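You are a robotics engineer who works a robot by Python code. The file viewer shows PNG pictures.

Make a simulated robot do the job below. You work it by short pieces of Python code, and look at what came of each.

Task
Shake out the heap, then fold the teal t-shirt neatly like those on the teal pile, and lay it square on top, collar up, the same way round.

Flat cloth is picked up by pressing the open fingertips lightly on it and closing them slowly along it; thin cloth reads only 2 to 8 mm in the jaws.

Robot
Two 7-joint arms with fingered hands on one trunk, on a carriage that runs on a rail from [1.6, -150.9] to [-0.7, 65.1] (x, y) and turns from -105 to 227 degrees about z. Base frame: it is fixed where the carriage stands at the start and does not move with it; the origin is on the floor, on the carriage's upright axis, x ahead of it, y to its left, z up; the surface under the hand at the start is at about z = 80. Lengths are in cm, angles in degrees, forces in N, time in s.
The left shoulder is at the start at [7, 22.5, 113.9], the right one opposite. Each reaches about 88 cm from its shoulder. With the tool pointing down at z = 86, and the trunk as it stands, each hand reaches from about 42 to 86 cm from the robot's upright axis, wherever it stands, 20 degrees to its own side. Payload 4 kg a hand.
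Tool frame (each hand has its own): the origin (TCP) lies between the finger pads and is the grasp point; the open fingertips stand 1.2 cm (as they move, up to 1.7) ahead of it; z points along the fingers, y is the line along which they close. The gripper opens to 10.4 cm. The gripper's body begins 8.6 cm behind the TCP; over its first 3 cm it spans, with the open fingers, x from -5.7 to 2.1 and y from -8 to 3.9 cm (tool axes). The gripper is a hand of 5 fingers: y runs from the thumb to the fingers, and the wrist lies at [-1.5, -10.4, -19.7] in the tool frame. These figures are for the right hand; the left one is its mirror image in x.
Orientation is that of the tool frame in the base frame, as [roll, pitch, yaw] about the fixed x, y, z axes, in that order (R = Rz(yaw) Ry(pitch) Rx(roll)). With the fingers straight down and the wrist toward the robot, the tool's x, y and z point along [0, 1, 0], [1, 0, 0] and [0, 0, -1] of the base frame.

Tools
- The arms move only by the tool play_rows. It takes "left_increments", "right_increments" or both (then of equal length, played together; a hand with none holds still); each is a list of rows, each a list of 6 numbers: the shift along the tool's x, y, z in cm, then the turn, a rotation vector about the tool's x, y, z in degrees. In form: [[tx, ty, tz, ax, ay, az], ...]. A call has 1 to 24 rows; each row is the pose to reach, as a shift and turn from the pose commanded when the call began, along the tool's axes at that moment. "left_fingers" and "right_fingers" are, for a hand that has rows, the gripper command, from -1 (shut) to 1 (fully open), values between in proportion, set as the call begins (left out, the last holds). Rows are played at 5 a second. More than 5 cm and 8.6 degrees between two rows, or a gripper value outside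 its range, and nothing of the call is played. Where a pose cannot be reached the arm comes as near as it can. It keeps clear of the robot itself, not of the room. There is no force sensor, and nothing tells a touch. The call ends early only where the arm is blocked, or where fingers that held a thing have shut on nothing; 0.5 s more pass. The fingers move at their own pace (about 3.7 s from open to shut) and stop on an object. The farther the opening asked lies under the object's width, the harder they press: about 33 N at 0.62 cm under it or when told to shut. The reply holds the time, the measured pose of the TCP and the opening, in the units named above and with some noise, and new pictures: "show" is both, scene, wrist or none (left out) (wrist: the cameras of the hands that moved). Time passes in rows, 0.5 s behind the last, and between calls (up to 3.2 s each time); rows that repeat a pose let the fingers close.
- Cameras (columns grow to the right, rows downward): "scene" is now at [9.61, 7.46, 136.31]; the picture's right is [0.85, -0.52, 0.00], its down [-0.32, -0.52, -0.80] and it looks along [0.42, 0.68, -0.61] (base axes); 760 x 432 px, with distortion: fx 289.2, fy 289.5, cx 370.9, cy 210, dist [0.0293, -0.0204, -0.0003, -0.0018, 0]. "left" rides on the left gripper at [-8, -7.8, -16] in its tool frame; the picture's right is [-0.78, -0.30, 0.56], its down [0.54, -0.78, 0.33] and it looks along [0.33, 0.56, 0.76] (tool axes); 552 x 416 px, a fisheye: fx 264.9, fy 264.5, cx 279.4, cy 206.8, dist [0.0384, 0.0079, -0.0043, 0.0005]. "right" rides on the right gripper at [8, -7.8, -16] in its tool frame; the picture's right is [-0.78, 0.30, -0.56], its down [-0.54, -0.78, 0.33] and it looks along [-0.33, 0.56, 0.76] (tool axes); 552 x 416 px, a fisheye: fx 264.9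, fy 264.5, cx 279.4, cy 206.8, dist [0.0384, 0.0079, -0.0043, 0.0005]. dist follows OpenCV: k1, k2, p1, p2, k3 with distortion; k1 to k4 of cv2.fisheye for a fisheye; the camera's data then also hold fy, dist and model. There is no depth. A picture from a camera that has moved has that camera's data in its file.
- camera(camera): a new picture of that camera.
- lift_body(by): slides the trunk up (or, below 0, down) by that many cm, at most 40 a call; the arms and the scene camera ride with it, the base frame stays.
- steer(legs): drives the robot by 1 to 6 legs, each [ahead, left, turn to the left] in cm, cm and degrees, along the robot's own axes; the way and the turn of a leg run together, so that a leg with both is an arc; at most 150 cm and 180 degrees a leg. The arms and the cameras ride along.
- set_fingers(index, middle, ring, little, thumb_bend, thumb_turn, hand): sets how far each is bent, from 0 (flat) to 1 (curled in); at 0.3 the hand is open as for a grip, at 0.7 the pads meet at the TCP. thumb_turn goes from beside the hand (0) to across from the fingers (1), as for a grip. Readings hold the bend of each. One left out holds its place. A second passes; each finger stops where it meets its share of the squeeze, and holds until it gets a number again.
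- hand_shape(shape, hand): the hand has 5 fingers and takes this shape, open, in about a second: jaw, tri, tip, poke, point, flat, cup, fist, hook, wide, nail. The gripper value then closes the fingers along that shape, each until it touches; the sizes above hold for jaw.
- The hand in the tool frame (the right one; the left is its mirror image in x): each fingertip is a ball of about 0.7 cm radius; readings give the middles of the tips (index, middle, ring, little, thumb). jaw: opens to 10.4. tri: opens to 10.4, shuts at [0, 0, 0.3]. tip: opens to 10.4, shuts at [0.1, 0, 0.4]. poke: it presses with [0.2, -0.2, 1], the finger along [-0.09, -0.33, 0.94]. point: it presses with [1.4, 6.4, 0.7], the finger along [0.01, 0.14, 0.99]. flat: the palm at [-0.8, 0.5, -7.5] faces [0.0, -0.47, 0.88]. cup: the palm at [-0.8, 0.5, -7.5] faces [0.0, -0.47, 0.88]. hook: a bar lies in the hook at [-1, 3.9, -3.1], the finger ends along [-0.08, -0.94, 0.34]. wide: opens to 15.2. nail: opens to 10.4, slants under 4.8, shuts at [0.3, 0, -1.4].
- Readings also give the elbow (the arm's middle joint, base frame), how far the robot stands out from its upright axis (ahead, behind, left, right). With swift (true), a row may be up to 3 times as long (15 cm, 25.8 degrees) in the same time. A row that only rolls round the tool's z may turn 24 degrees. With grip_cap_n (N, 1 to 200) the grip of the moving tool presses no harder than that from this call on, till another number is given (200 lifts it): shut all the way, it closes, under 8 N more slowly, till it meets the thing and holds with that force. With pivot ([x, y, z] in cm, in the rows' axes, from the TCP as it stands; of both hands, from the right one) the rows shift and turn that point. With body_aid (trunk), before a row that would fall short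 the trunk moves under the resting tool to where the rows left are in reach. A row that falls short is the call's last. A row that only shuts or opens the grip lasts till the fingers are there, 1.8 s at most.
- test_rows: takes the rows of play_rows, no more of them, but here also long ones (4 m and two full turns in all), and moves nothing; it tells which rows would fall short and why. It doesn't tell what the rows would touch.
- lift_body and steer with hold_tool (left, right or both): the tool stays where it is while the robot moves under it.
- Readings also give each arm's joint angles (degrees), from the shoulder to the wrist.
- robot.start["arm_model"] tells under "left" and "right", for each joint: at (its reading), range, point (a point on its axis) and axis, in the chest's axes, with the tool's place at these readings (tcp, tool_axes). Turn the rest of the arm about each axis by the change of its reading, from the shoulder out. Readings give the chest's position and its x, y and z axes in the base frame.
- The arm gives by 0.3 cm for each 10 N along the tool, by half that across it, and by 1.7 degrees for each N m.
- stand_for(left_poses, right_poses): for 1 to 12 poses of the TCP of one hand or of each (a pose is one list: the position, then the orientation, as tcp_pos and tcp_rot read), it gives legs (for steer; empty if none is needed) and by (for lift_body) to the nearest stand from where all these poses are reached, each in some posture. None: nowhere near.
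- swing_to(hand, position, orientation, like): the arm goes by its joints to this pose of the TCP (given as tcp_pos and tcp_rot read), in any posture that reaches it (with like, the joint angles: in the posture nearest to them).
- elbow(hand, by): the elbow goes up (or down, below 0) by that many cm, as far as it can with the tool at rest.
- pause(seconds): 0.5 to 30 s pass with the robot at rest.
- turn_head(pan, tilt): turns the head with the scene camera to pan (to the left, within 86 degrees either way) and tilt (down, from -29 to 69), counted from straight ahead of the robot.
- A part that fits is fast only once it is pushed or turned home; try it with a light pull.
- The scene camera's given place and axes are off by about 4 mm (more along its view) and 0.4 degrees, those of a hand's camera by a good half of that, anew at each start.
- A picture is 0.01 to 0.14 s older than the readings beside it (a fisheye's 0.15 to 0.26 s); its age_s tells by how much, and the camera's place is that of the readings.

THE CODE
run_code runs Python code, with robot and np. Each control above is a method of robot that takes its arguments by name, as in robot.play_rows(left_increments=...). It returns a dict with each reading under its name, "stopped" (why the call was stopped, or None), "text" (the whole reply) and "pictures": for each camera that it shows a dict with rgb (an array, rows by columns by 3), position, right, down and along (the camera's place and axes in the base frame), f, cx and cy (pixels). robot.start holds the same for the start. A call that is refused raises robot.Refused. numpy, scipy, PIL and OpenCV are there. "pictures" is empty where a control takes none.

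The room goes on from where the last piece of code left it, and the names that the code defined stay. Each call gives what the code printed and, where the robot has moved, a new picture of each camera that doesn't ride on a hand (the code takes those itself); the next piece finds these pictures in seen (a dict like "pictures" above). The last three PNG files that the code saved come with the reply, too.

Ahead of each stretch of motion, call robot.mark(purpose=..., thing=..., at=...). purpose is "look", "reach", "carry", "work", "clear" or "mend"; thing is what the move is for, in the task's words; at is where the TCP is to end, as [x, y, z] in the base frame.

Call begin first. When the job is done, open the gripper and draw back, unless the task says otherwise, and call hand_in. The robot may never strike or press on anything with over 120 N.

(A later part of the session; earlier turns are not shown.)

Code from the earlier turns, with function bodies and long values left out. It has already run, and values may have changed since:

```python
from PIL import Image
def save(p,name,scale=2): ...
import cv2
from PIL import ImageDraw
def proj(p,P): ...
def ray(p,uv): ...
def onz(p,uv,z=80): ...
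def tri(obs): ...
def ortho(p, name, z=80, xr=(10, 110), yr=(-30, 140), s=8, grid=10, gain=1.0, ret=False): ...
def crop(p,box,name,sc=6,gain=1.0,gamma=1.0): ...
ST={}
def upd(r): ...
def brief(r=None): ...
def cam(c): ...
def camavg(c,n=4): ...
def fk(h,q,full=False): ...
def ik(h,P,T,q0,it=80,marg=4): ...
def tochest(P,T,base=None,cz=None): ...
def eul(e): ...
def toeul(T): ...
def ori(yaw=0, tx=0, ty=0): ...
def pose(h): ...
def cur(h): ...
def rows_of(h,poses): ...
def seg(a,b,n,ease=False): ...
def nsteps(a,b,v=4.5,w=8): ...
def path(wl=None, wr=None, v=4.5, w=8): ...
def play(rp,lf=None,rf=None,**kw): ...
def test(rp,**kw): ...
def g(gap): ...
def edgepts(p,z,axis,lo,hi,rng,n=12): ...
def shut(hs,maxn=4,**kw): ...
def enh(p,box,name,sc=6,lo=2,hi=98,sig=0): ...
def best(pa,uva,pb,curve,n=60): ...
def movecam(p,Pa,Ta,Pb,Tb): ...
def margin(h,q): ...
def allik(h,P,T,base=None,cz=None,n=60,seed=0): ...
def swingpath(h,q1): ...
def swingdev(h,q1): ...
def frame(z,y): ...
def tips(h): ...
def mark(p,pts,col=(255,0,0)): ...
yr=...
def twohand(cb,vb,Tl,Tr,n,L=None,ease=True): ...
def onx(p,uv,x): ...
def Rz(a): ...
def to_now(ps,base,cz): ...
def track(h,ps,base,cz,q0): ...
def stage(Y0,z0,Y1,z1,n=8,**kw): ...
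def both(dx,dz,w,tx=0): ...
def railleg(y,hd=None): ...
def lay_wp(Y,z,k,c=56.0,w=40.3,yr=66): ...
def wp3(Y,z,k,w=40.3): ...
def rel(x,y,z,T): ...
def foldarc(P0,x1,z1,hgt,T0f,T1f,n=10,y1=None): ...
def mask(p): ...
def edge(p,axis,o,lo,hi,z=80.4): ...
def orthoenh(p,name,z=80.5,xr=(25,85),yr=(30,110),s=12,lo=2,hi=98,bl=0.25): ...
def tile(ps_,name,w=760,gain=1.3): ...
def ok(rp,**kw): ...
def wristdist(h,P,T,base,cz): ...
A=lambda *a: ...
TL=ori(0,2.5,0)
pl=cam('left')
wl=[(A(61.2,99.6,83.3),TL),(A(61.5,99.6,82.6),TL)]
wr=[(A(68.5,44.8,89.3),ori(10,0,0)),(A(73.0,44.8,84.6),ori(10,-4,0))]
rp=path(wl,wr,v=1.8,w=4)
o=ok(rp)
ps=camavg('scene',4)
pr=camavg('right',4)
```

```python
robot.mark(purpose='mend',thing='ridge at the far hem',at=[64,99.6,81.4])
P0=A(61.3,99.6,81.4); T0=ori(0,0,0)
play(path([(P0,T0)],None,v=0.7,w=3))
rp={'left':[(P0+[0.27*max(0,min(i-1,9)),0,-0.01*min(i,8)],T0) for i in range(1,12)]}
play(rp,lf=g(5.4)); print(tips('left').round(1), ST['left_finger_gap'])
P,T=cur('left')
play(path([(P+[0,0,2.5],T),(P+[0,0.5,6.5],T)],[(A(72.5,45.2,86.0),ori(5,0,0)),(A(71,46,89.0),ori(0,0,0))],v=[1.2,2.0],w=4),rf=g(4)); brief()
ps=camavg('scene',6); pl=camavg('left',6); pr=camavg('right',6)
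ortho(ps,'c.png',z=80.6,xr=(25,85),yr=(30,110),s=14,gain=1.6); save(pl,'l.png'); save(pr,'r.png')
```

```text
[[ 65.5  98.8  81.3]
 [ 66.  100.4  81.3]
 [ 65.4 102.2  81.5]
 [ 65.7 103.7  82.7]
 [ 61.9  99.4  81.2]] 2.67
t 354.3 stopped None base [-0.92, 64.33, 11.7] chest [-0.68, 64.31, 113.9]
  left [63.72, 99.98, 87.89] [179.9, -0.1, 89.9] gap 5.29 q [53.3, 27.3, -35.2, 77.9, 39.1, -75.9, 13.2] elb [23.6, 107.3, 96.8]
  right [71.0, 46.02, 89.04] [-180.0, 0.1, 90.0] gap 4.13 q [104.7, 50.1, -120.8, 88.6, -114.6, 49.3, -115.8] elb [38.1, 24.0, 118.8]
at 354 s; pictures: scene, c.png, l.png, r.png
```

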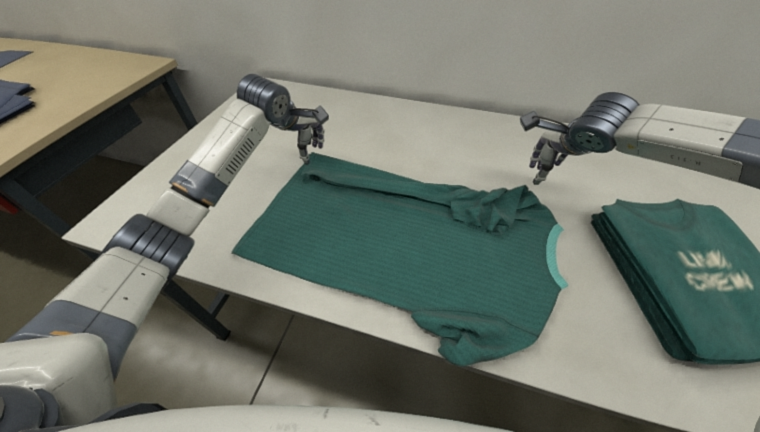

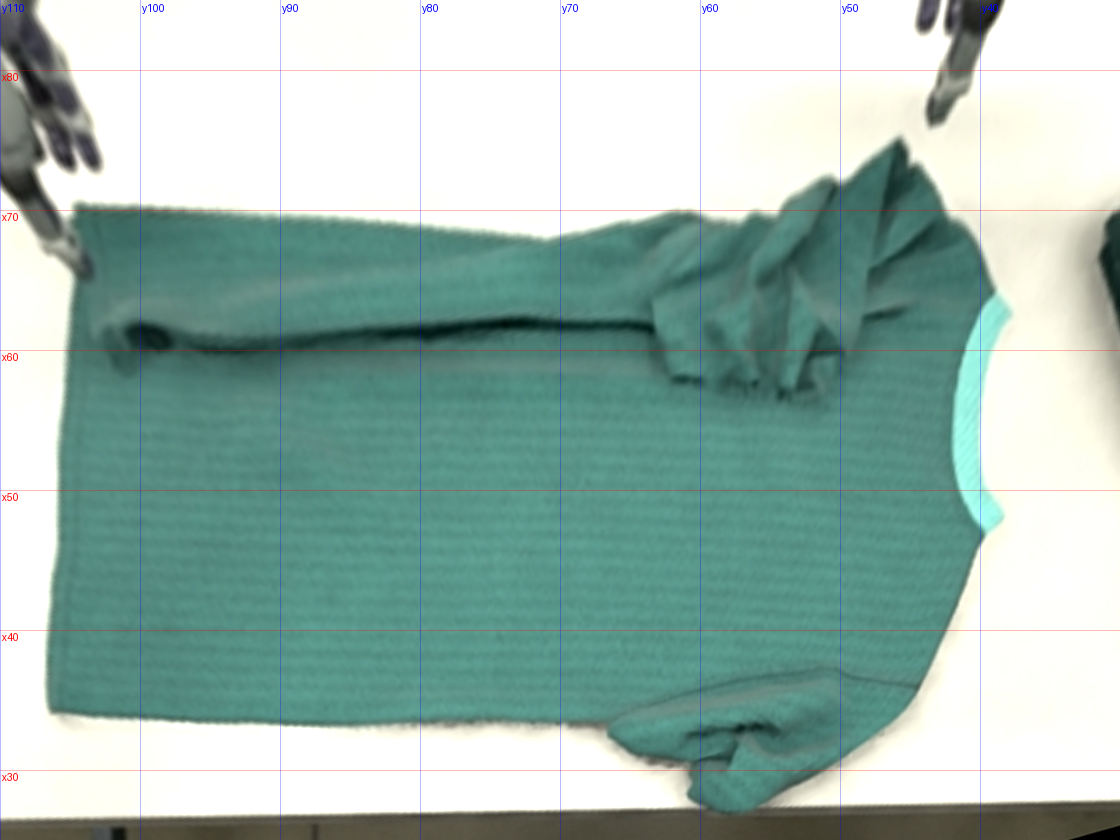

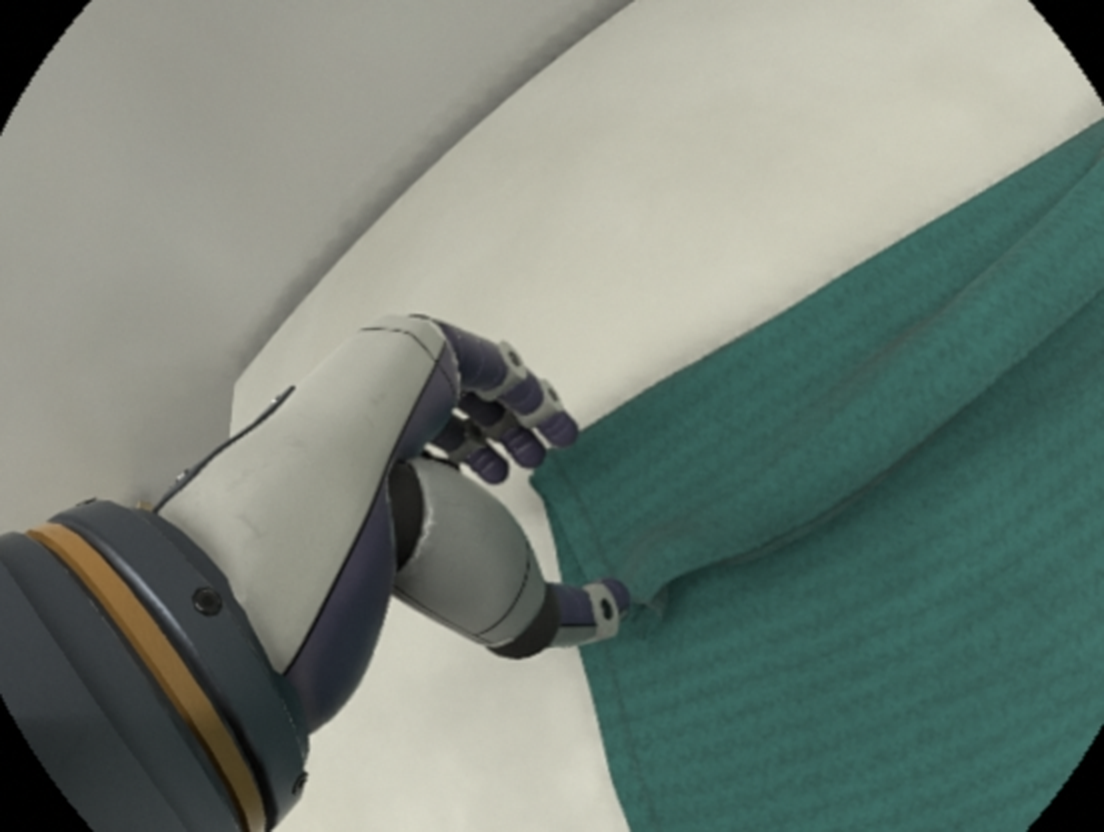

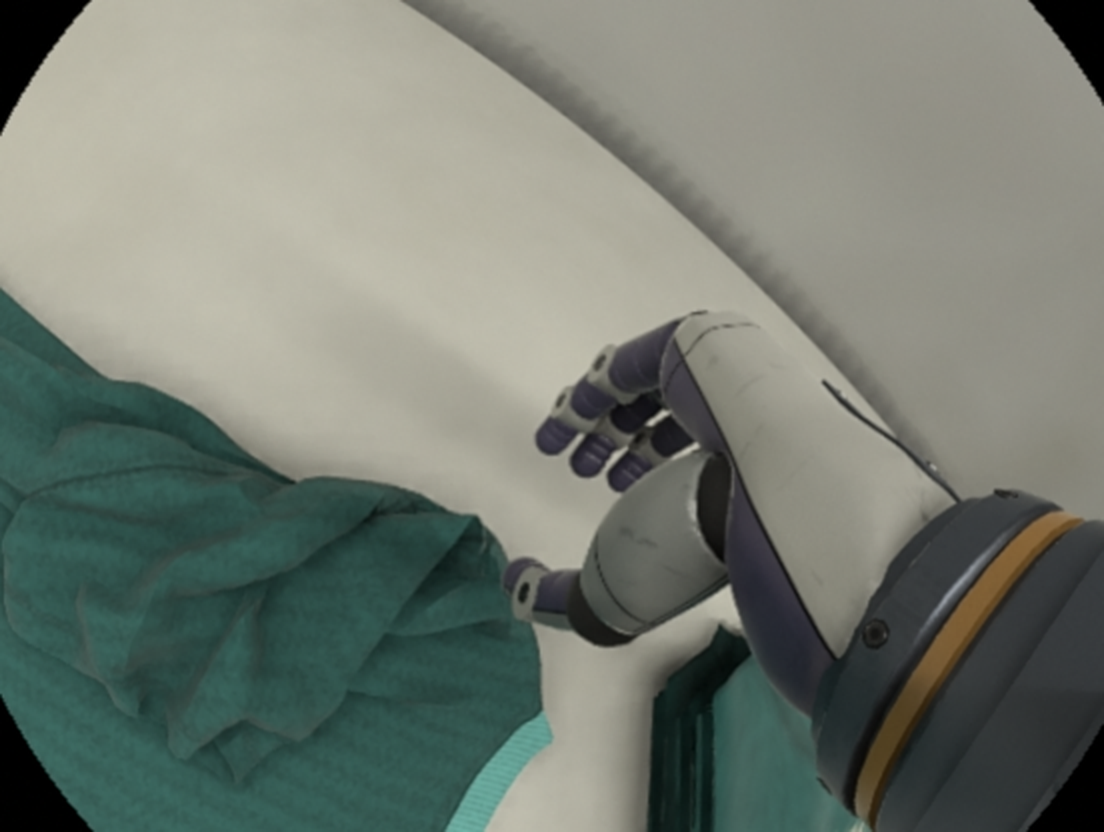

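```python
def both(pl_,pr_): return {'left':pl_,'right':pr_}
Lp=[(A(58,62.5,88),ori(-45,0,0)),(A(58,62.5,81.7),ori(-45,0,0)),(A(62,65,92),ori(-45,5,0)),(A(70,66,95),ori(-40,12,0)),(A(78,66.5,91),ori(-35,22,0)),(A(70,66,95),ori(-40,12,0)),(A(60,66,92),ori(-45,12,0)),(A(54,66,83.5),ori(-45,20,0))]
Rp=[(A(57,50.5,88),ori(45,0,0)),(A(57,50.5,81.7),ori(45,0,0)),(A(61,51,95),ori(45,0,0)),(A(70,51.5,101),ori(40,0,0)),(A(82,51.5,95),ori(35,5,0)),(A(70,51.5,101),ori(40,0,0)),(A(56,51.5,96),ori(45,5,0)),(A(47.5,51.5,83.5),ori(45,15,0))]
r=test(both(Lp,Rp))
b=ST['robot x, y, heading']
for hd in (11.7,0):
    bb=(b[0],b[1],hd); print(hd)
    for h,ps_ in(('left',Lp),('right',Rp)):
        for x in track(h,ps_,bb,113.9,ST[h+'_joint angles'] if h+'_joint angles' in ST else [k for k in ST if k.startswith(h+'_joint')] and ST[[k for k in ST if k.startswith(h+'_joint')][0]]): print(h,x[:3])
```

```text
right hand would fall short: row 4, 5, 6 (row 4: joint 7 at its end (1 is at the shoulder); short by 6.2 cm and 3.0 degrees; another posture of the arm reaches the last pose; with body_aid the robot looks for a place from which the rows are in reach)
left fingertips at the last pose, as now bent (base frame): [[55.9, 63.2, 84.3], [57.1, 64.4, 84.3], [58.2, 65.7, 84.7], [59.2, 66.8, 85.9], [51.7, 68.2, 82.0]]
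right fingertips at the last pose, as now bent (base frame): [[49.0, 53.9, 83.8], [50.2, 52.7, 83.8], [51.4, 51.5, 84.2], [52.3, 50.3, 85.4], [45.5, 49.6, 82.5]]
11.7
left (np.float64(0.0), 26, [62, 3, -61, 79, 52, -71, 7])
left (np.float64(0.0), 27, [60, 5, -68, 76, 52, -62, 7])
left (np.float64(0.0), 30, [71, 7, -66, 75, 62, -63, 4])
left (np.float64(0.0), 25, [76, 2, -65, 58, 67, -53, -3])
left (np.float64(0.0), 14, [75, -8, -63, 30, 77, -34, -24])
left (np.float64(0.0), 26, [78, 4, -71, 58, 71, -50, -1])
left (np.float64(0.0), 39, [72, 16, -74, 86, 63, -51, 12])
left (np.float64(0.0), 44, [57, 24, -75, 100, 42, -40, 21])
right (np.float64(0.0), 9, [97, 66, -109, 111, -103, 41, -163])
right (np.float64(0.0), 11, [86, 64, -107, 108, -111, 35, -160])
right (np.float64(0.0), 0, [94, 63, -94, 103, -93, 53, -171])
right (np.float64(1.3), 1, [101, 51, -96, 84, -90, 57, -171])
right (np.float64(3.3), 1, [97, 39, -105, 61, -90, 38, -171])
right (np.float64(1.3), 1, [101, 51, -96, 84, -90, 57, -171])
right (np.float64(0.0), 9, [94, 70, -94, 117, -100, 49, -163])
right (np.float64(0.0), 12, [61, 80, -89, 131, -150, 28, -132])
0
left (np.float64(0.0), 38, [56, 17, -53, 92, 48, -76, 12])
left (np.float64(0.0), 41, [53, 19, -59, 89, 46, -67, 12])
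left (np.float64(0.0), 45, [63, 22, -56, 89, 57, -69, 9])
left (np.float64(0.0), 42, [68, 19, -55, 75, 58, -60, 5])
left (np.float64(0.0), 36, [66, 14, -55, 56, 58, -40, -4])
left (np.float64(0.0), 43, [70, 20, -58, 75, 59, -58, 6])
left (np.float64(0.0), 45, [62, 30, -60, 99, 56, -59, 15])
left (np.float64(0.0), 33, [45, 37, -61, 110, 37, -45, 23])
right (np.float64(0.0), 5, [96, 47, -108, 101, -97, 39, -167])
right (np.float64(0.0), 6, [88, 45, -108, 98, -104, 34, -165])
right (np.float64(0.7), 1, [99, 43, -102, 94, -90, 47, -171])
right (np.float64(2.3), 1, [100, 33, -95, 75, -90, 54, -171])
right (np.float64(5.1), 1, [98, 19, -112, 50, -83, 33, -171])
right (np.float64(2.3), 1, [100, 33, -95, 75, -90, 54, -171])
right (np.float64(0.0), 6, [95, 51, -95, 107, -97, 47, -165])
right (np.float64(0.0), 20, [69, 62, -94, 124, -140, 30, -142])
at 354 s; pictures: scene
```

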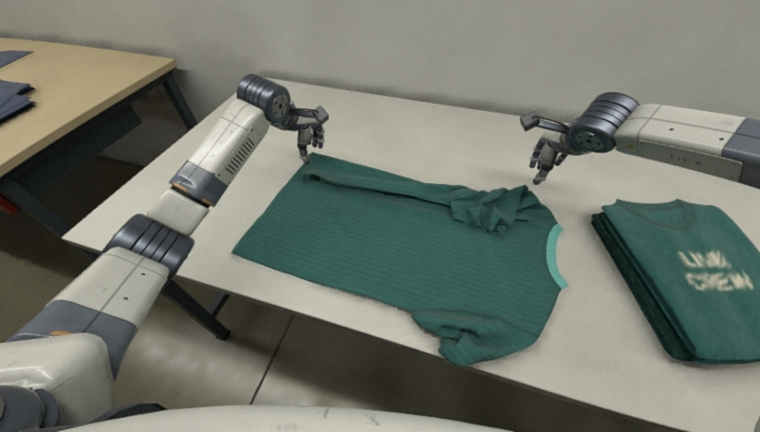

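```python
robot.mark(purpose='mend',thing='cuff of the far sleeve, both corners',at=[57,51,88])
wl=[(A(60,80,90.5),ori(-25,0,0)),(A(58.0,65.0,89.0),ori(-45,0,0))]; wr=[(A(63.5,48.5,90.0),ori(22,0,0)),(A(57.5,50.0,89.0),ori(40,0,0))]
rp=path(wl,wr,v=4,w=7); o=ok(rp); print(o)
if o[0]: play(rp,lf=g(4),rf=g(4)); brief()
pl=camavg('left',12); pr=camavg('right',12); L34=pl; R34=pr; S34=camavg('scene',8)
ortho(pr,'b.png',z=81.5,xr=(50,78),yr=(42,72),s=36,gain=2.3,grid=2); ortho(pl,'a.png',z=81.5,xr=(50,78),yr=(42,72),s=36,gain=2.1,grid=2)
tile([pl,pr],'c.png',w=800,gain=1.7)
```

```text
(True, 'every row is in reach')
t 357.0 stopped None base [-0.92, 64.33, 11.7] chest [-0.69, 64.37, 113.81]
  left [57.99, 64.91, 89.04] [-180.0, 0.0, 45.3] gap 3.72 q [56.7, 2.0, -51.0, 82.2, 46.3, -78.6, 1.2] elb [30.1, 93.4, 96.2]
  right [57.43, 50.05, 89.04] [179.9, 0.2, 130.0] gap 3.99 q [109.5, 64.8, -123.0, 112.8, -105.2, 38.3, -152.7] elb [32.1, 17.5, 118.1]
at 357 s; pictures: scene, b.png, a.png, c.png
```

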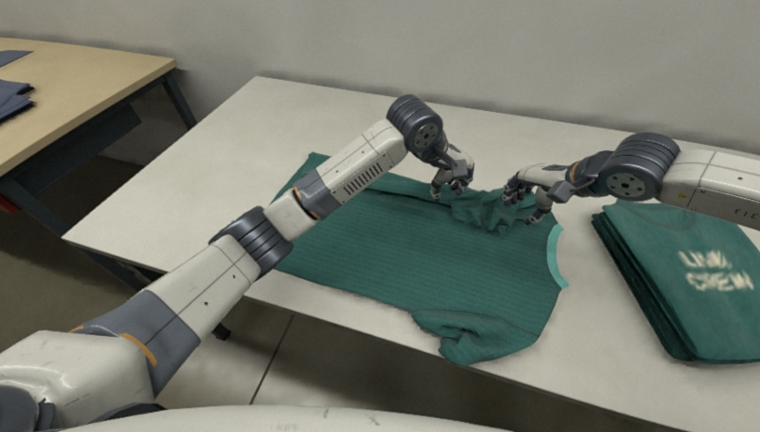

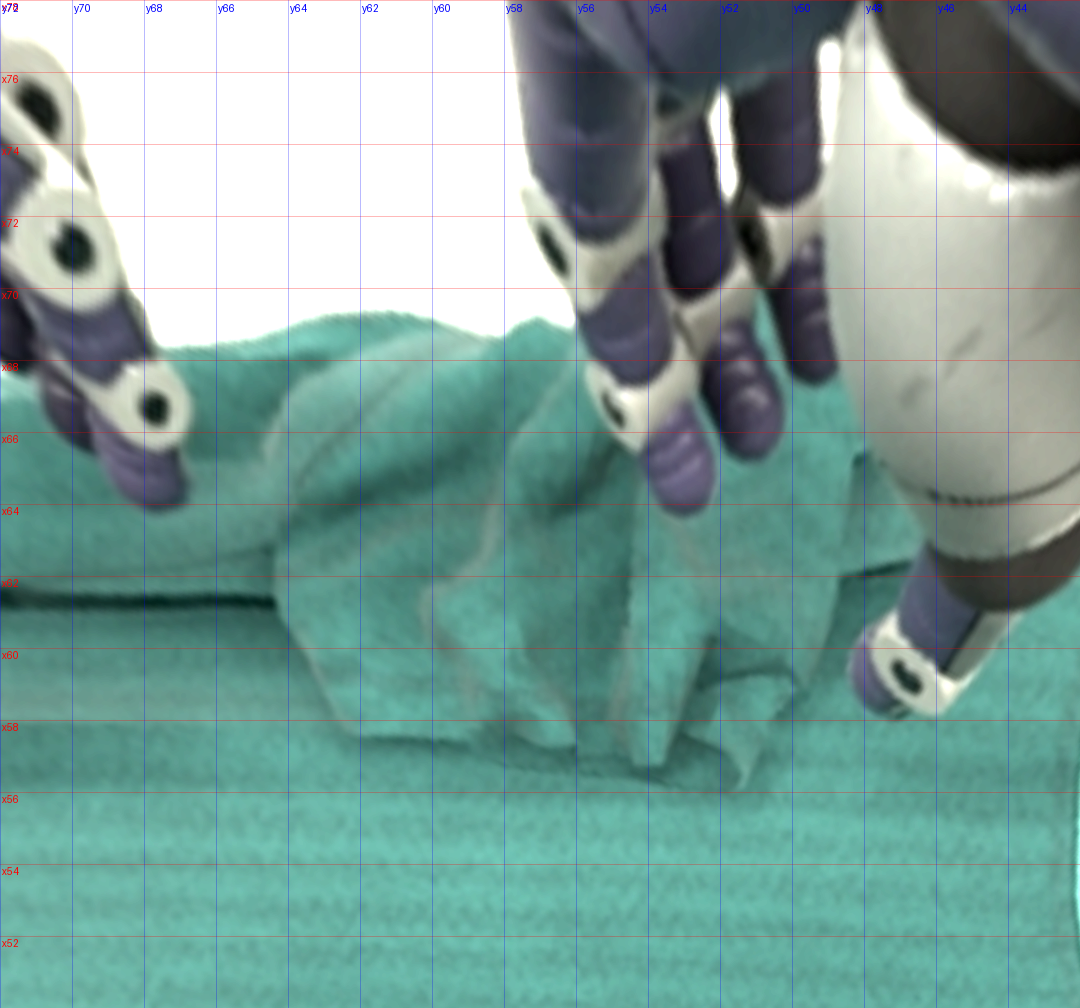

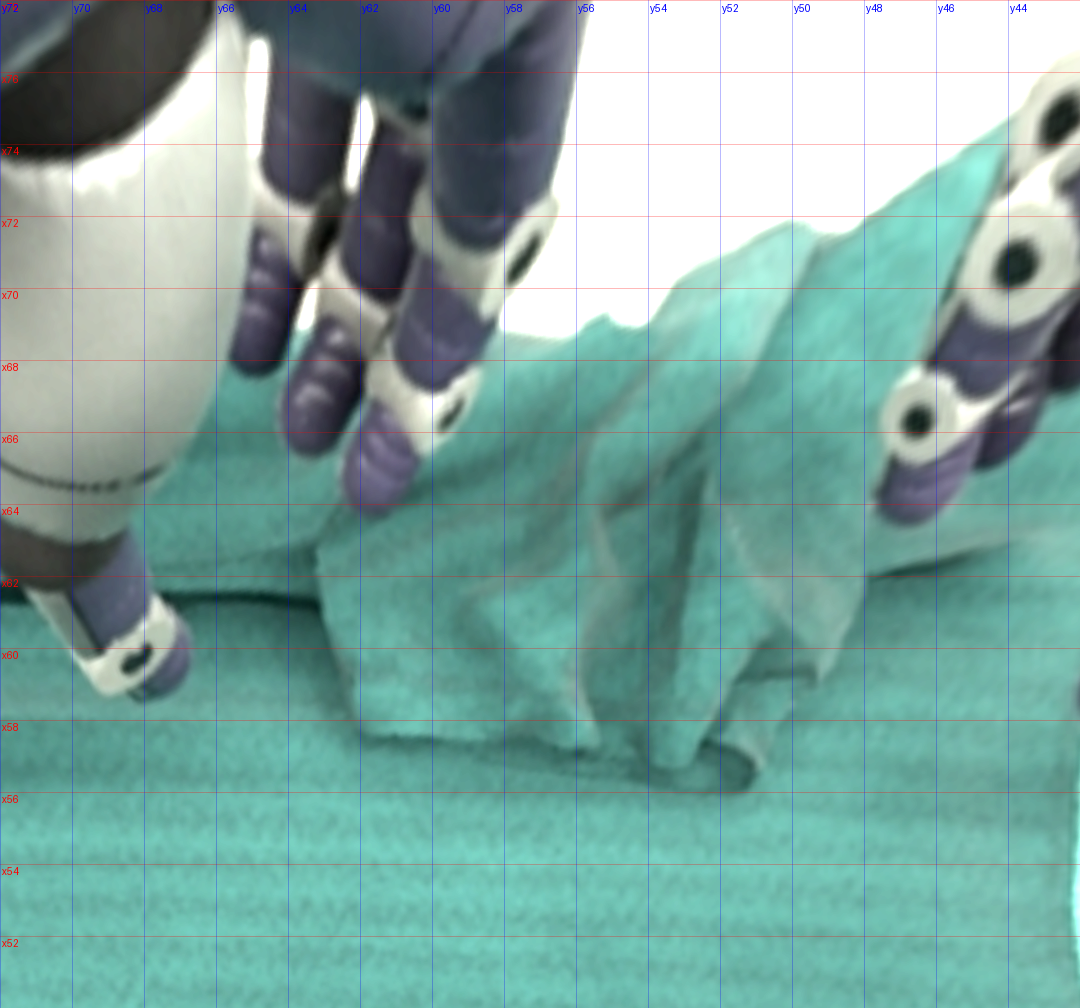

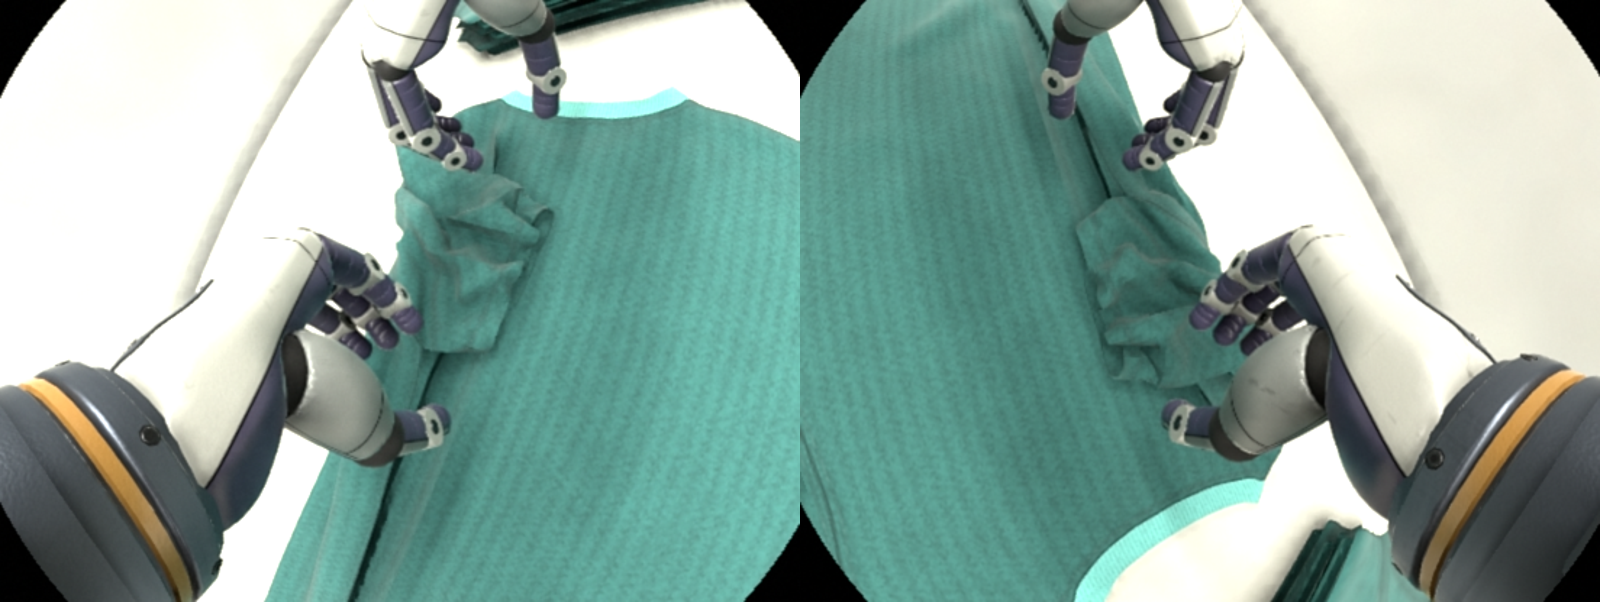

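```python
import matplotlib
matplotlib.use('Agg')
import matplotlib.pyplot as plt
def sweep(pa,pb,xr,yr,zs,s=10,win=0.5,hp=0.6):
    sc=[]
    for z in zs:
        ims=[]; ms=[]
        for p in(pa,pb):
            im=ortho(p,None,z,xr,yr,s,ret=True).astype(np.float32)
            m=((im[...,1]-im[...,0])>12).astype(np.float32)
            G=np.log(im[...,1]+3); G=G-cv2.GaussianBlur(G,(0,0),hp*s); ims.append(G); ms.append(m)
        a,b=ims; B=lambda x: cv2.GaussianBlur(x,(0,0),win*s)
        n=B(a*b)/np.sqrt(B(a*a)*B(b*b)+1e-9); n[(ms[0]*ms[1])<0.5]=-1; sc.append(n)
    sc=np.array(sc); i=sc.argmax(0); return np.array(zs)[i],sc.max(0)
def showh(H,Q,xr,yr,name,vmin=80,vmax=85,q=0.35):
    H=np.where(Q>q,H,np.nan); plt.figure(figsize=(11,9)); plt.imshow(H,extent=[yr[1],yr[0],xr[0],xr[1]],vmin=vmin,vmax=vmax,cmap='turbo'); plt.colorbar(); plt.tight_layout(); plt.savefig(name,dpi=90); plt.close()
xr,yr=(44,76),(42,76)
H,Q=sweep(L34,R34,xr,yr,np.arange(79.4,86,0.1)); showh(H,Q,xr,yr,'a.png')
print(np.nanmedian(np.where(Q>0.4,H,np.nan)[230:300,100:240]))
```

```text
Traceback (most recent call last):
  File "code148", line 1, in <module>
    import matplotlib
ModuleNotFoundError: No module named 'matplotlib'
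at 357 s; pictures: none, as the robot has not moved
```

```python
def sweep(pa,pb,xr,yr,zs,s=10,win=0.6,hp=0.6):
    sc=[]
    for z in zs:
        ims=[]; ms=[]
        for p in(pa,pb):
            im=ortho(p,None,z,xr,yr,s,ret=True).astype(np.float32)
            m=((im[...,1]-im[...,0])>12).astype(np.float32)
            G=np.log(im[...,1]+3); G=G-cv2.GaussianBlur(G,(0,0),hp*s); ims.append(G); ms.append(m)
        a,b=ims; B=lambda x: cv2.GaussianBlur(x,(0,0),win*s)
        n=B(a*b)/np.sqrt(B(a*a)*B(b*b)+1e-9); n[(ms[0]*ms[1])<0.5]=-1; sc.append(n)
    sc=np.array(sc); i=sc.argmax(0); return np.array(zs)[i],sc.max(0)
def showh(H,Q,xr,yr,name,vmin=80,vmax=85,q=0.35,sc=3):
    C=cv2.applyColorMap(np.clip((H-vmin)/(vmax-vmin)*255,0,255).astype(np.uint8),cv2.COLORMAP_TURBO)[...,::-1].copy(); C[Q<q]=255
    I=Image.fromarray(C).resize((C.shape[1]*sc,C.shape[0]*sc),Image.NEAREST); D=ImageDraw.Draw(I,'RGBA'); k=I.width/(yr[1]-yr[0]); s=H.shape[1]/(yr[1]-yr[0])
    for x in range(int(xr[0])+1,int(xr[1]),2):
        D.text((0,(xr[1]-x)*k-5),f'x{x}',fill=(0,0,0,255))
        for y in range(int(yr[0])+1,int(yr[1])-1,2):
            i,j=int((xr[1]-x)*s),int((yr[1]-y)*s)
            if Q[i,j]>q: D.text(((yr[1]-y)*k-8,(xr[1]-x)*k-5),f'{H[i,j]-80:.1f}',fill=(0,0,0,255) if H[i,j]>vmin+0.15*(vmax-vmin) else (255,255,255,255))
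    for y in range(int(yr[0])+1,int(yr[1]),2): D.text(((yr[1]-y)*k-8,0),f'y{y}',fill=(0,0,0,255))
    I.save(name)
xr,yr=(44,76),(42,76)
H,Q=sweep(L34,R34,xr,yr,np.arange(79.4,86,0.1)); showh(H,Q,xr,yr,'a.png')
print(np.nanmedian(np.where(Q>0.4,H,np.nan)[230:300,100:240]))
crop(R34,(180,125,330,285),'b.png',6.5,gain=2.4); crop(L34,(260,100,400,255),'c.png',6.5,gain=2.1)
```

```text
80.99999999999991
at 357 s; pictures: a.png, b.png, c.png
```

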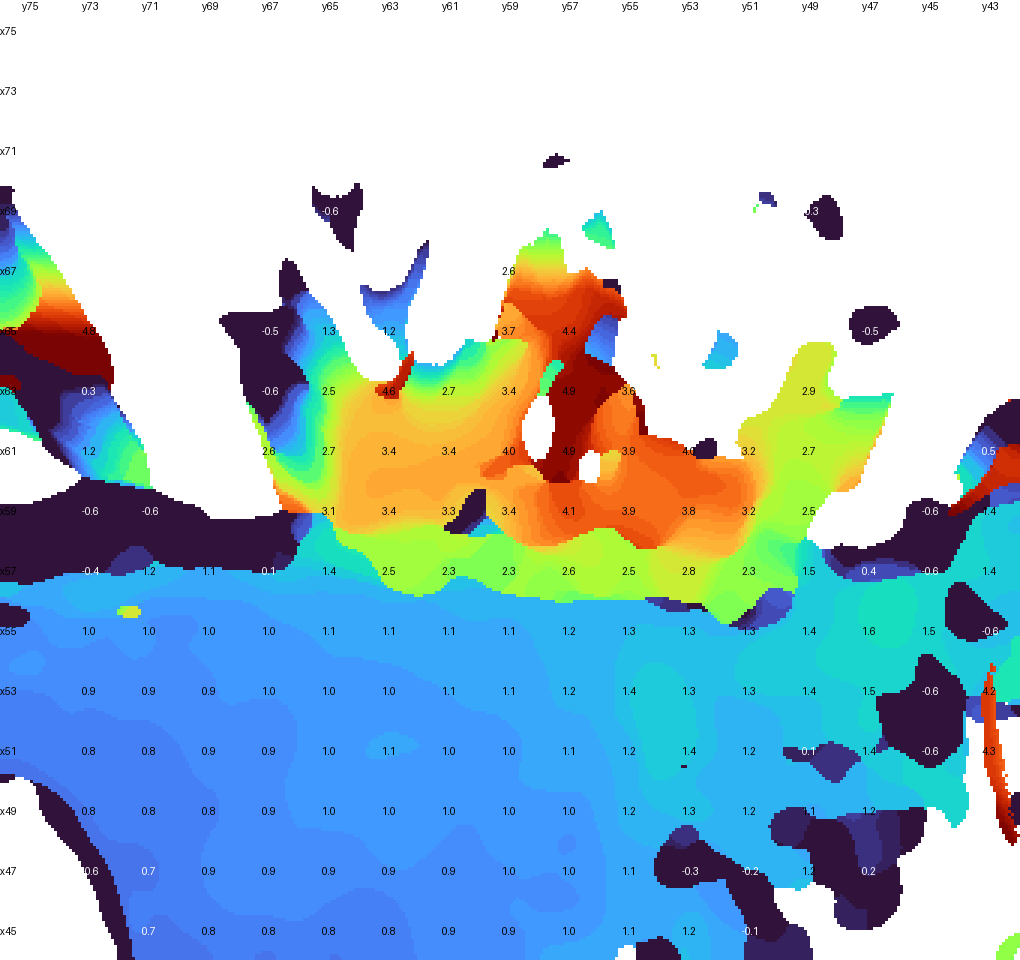

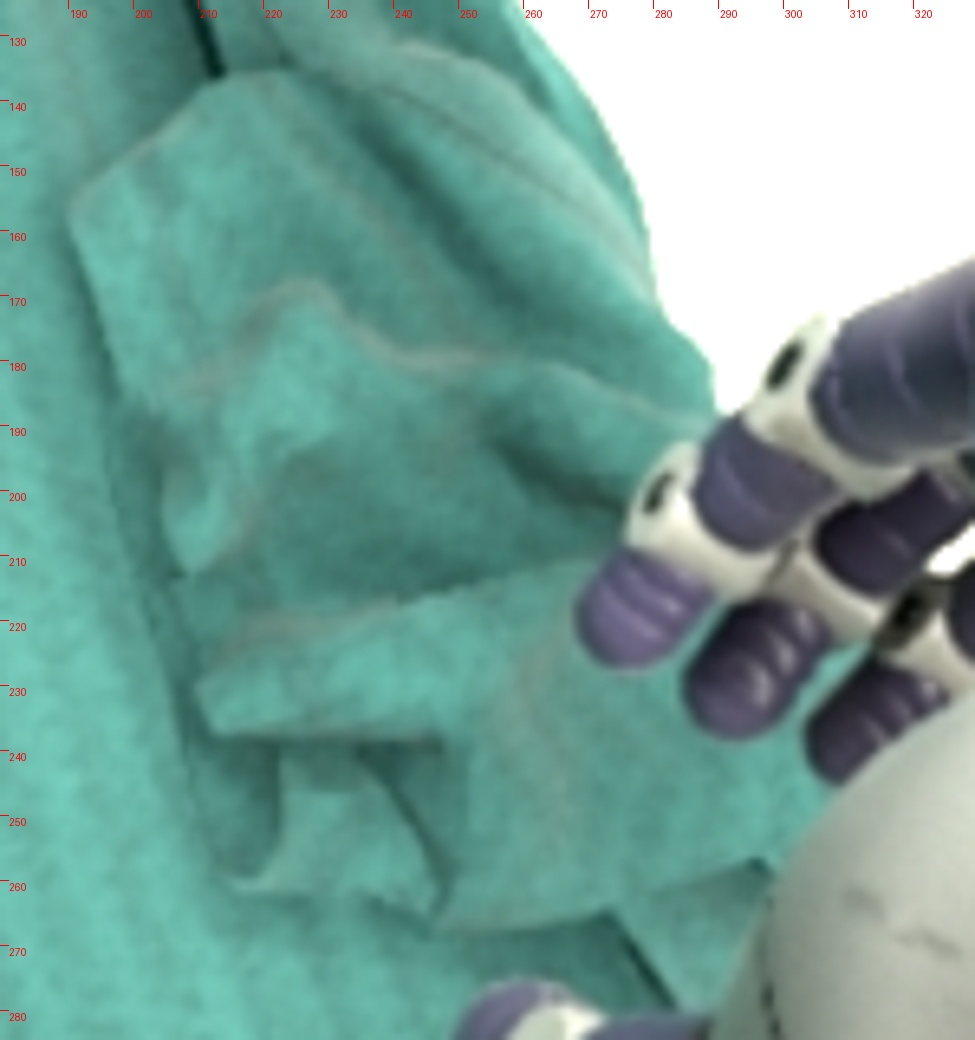

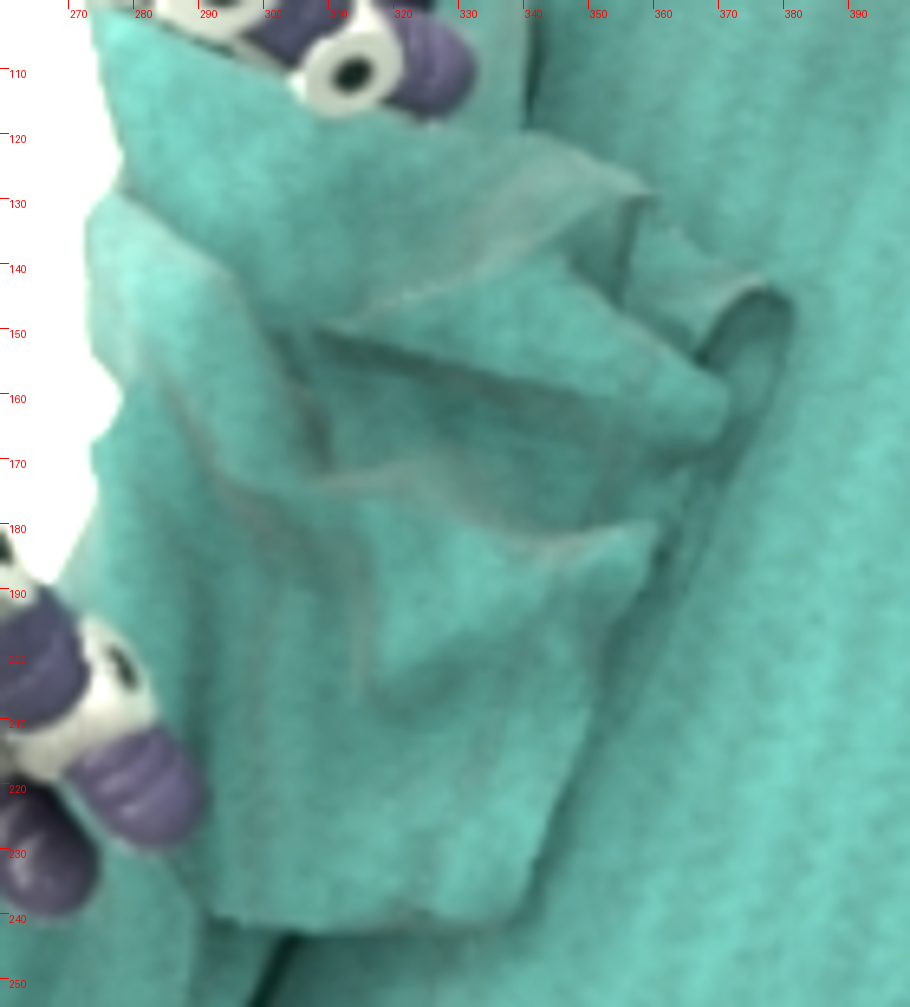

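```python
u=lambda a: A(np.cos(np.radians(a)),np.sin(np.radians(a)),0)
TL=ori(-68,8,0); TR=ori(48,8,0)
GLp=A(59.1,61.8,82.1); GRp=A(60.3,49.7,82.1)
rp=path([(GLp+[0,0.3,3.2],TL),(GLp,TL)],[(GRp+[0,-0.3,3.2],TR),(GRp,TR)],v=[2.0,1.1],w=7); o=ok(rp); print(o)
if o[0]:
    play(rp,lf=g(3.5),rf=g(3.5)); brief(); print(tips('left').round(1),tips('right').round(1))
    pl=camavg('left',4); pr=camavg('right',4); crop(pr,(150,150,380,380),'a.png',4,gain=2.3); crop(pl,(180,150,420,380),'b.png',4,gain=2.0)
```

```text
(True, 'every row is in reach')
t 358.8 stopped None base [-0.92, 64.33, 11.7] chest [-0.72, 64.29, 113.8]
  left [59.07, 61.7, 82.16] [171.9, -0.1, 22.3] gap 3.56 q [52.4, -0.8, -50.1, 67.2, 62.9, -65.6, -34.9] elb [29.1, 91.5, 94.1]
  right [60.22, 49.65, 82.11] [171.9, 0.1, 138.2] gap 3.65 q [107.6, 59.4, -138.3, 103.1, -99.3, 11.2, -166.9] elb [34.3, 19.5, 118.0]
[[59.5 59.2 82.1]
 [61.  59.7 82.1]
 [62.6 60.5 82.5]
 [64.  61.  83.7]
 [58.1 64.  81.5]] [[61.5 51.9 82. ]
 [62.7 50.8 82.1]
 [63.9 49.6 82.5]
 [65.  48.7 83.7]
 [58.5 47.8 81.5]]
at 359 s; pictures: scene, a.png, b.png
```

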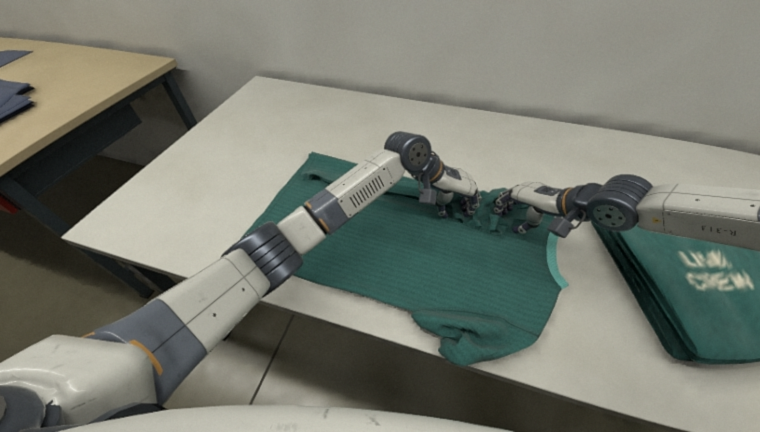

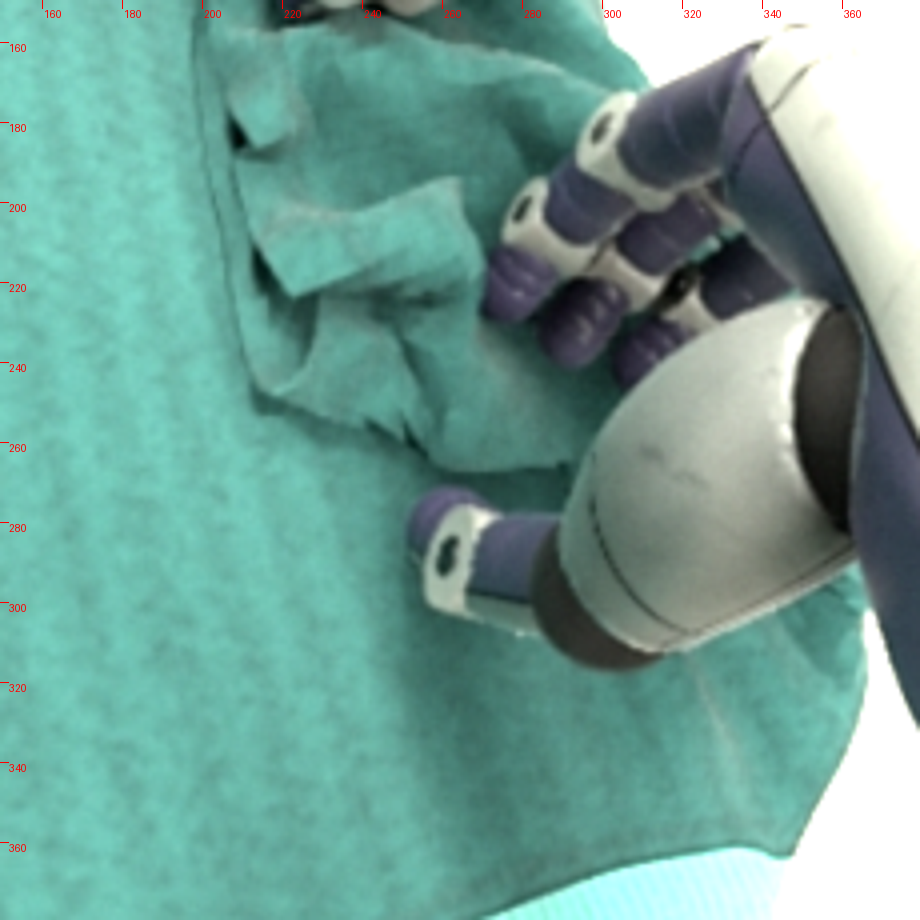

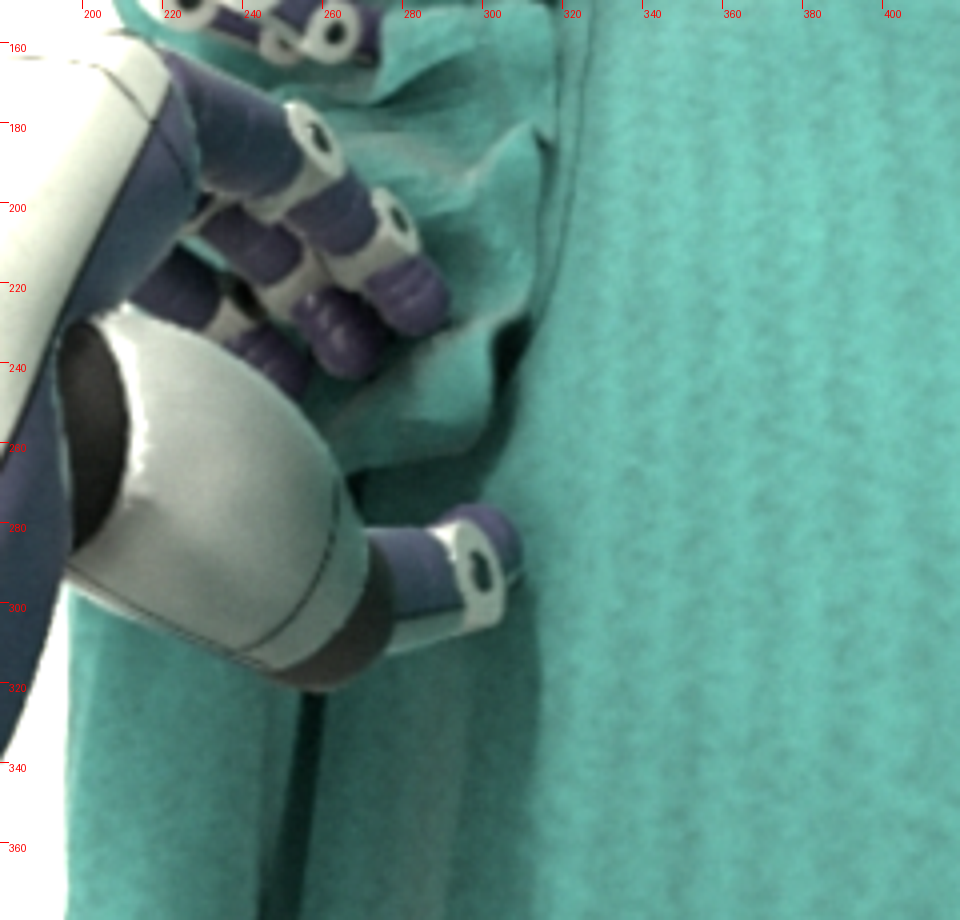

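```python
rp={'left':[(GLp+u(-68)*0.13*min(i,6)+[0,0,-0.05*min(i,6)],TL) for i in range(1,10)],'right':[(GRp+u(48)*0.05*min(i,6)+[0,0,-0.05*min(i,6)],TR) for i in range(1,10)]}
play(rp,lf=-1,rf=-1); print(ST['left_fingertips'],ST['right_fingertips'])
wl=[(A(59.7,62.0,84.5),ori(-64,8,0)),(A(60.8,63.5,87.5),ori(-56,8,0))]; wr=[(A(60.5,49.8,85.0),ori(44,6,0)),(A(61.0,49.8,89.0),ori(36,4,0))]
rp=path(wl,wr,v=1.6,w=4); o=ok(rp); print(o)
if o[0]: play(rp); brief(); print(ST['left_fingertips'],ST['right_fingertips'])
pl=camavg('left',4); pr=camavg('right',4); ps=camavg('scene',4); tile([pl,pr],'c.png',w=800,gain=1.7); crop(ps,(380,130,600,290),'s.png',6,gain=1.7)
```

```text
[[-0.68, 0.41, 0.39], [1.24, 0.07, 0.48], [2.8, 0.01, 0.01], [4.23, 0.2, -1.18], [0.0, -0.69, 0.37]] [[0.73, 0.06, 0.25], [-1.05, -0.03, 0.47], [-2.86, -0.05, 0.13], [-4.16, 0.17, -1.27], [0.01, -1.3, 0.16]]
(True, 'every row is in reach')
t 363.8 stopped None base [-0.92, 64.33, 11.7] chest [-0.69, 64.31, 113.87]
  left [60.77, 63.43, 87.45] [171.8, -0.1, 33.8] gap 0.0 q [56.5, 2.0, -50.8, 73.5, 57.4, -66.3, -17.6] elb [30.0, 93.4, 96.1]
  right [60.97, 49.82, 88.98] [176.0, 0.3, 126.2] gap 0.0 q [108.4, 62.9, -123.6, 108.3, -109.4, 33.7, -147.6] elb [33.0, 18.3, 118.2]
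[[-0.68, 0.45, 0.6], [1.08, 0.11, 0.37], [2.8, 0.01, 0.01], [4.23, 0.2, -1.18], [-0.03, -0.57, 0.26]] [[0.69, 0.26, 0.44], [-1.0, -0.24, 0.32], [-2.86, -0.05, 0.13], [-4.16, 0.17, -1.27], [0.05, -0.74, 0.14]]
at 364 s; pictures: scene, c.png, s.png
```

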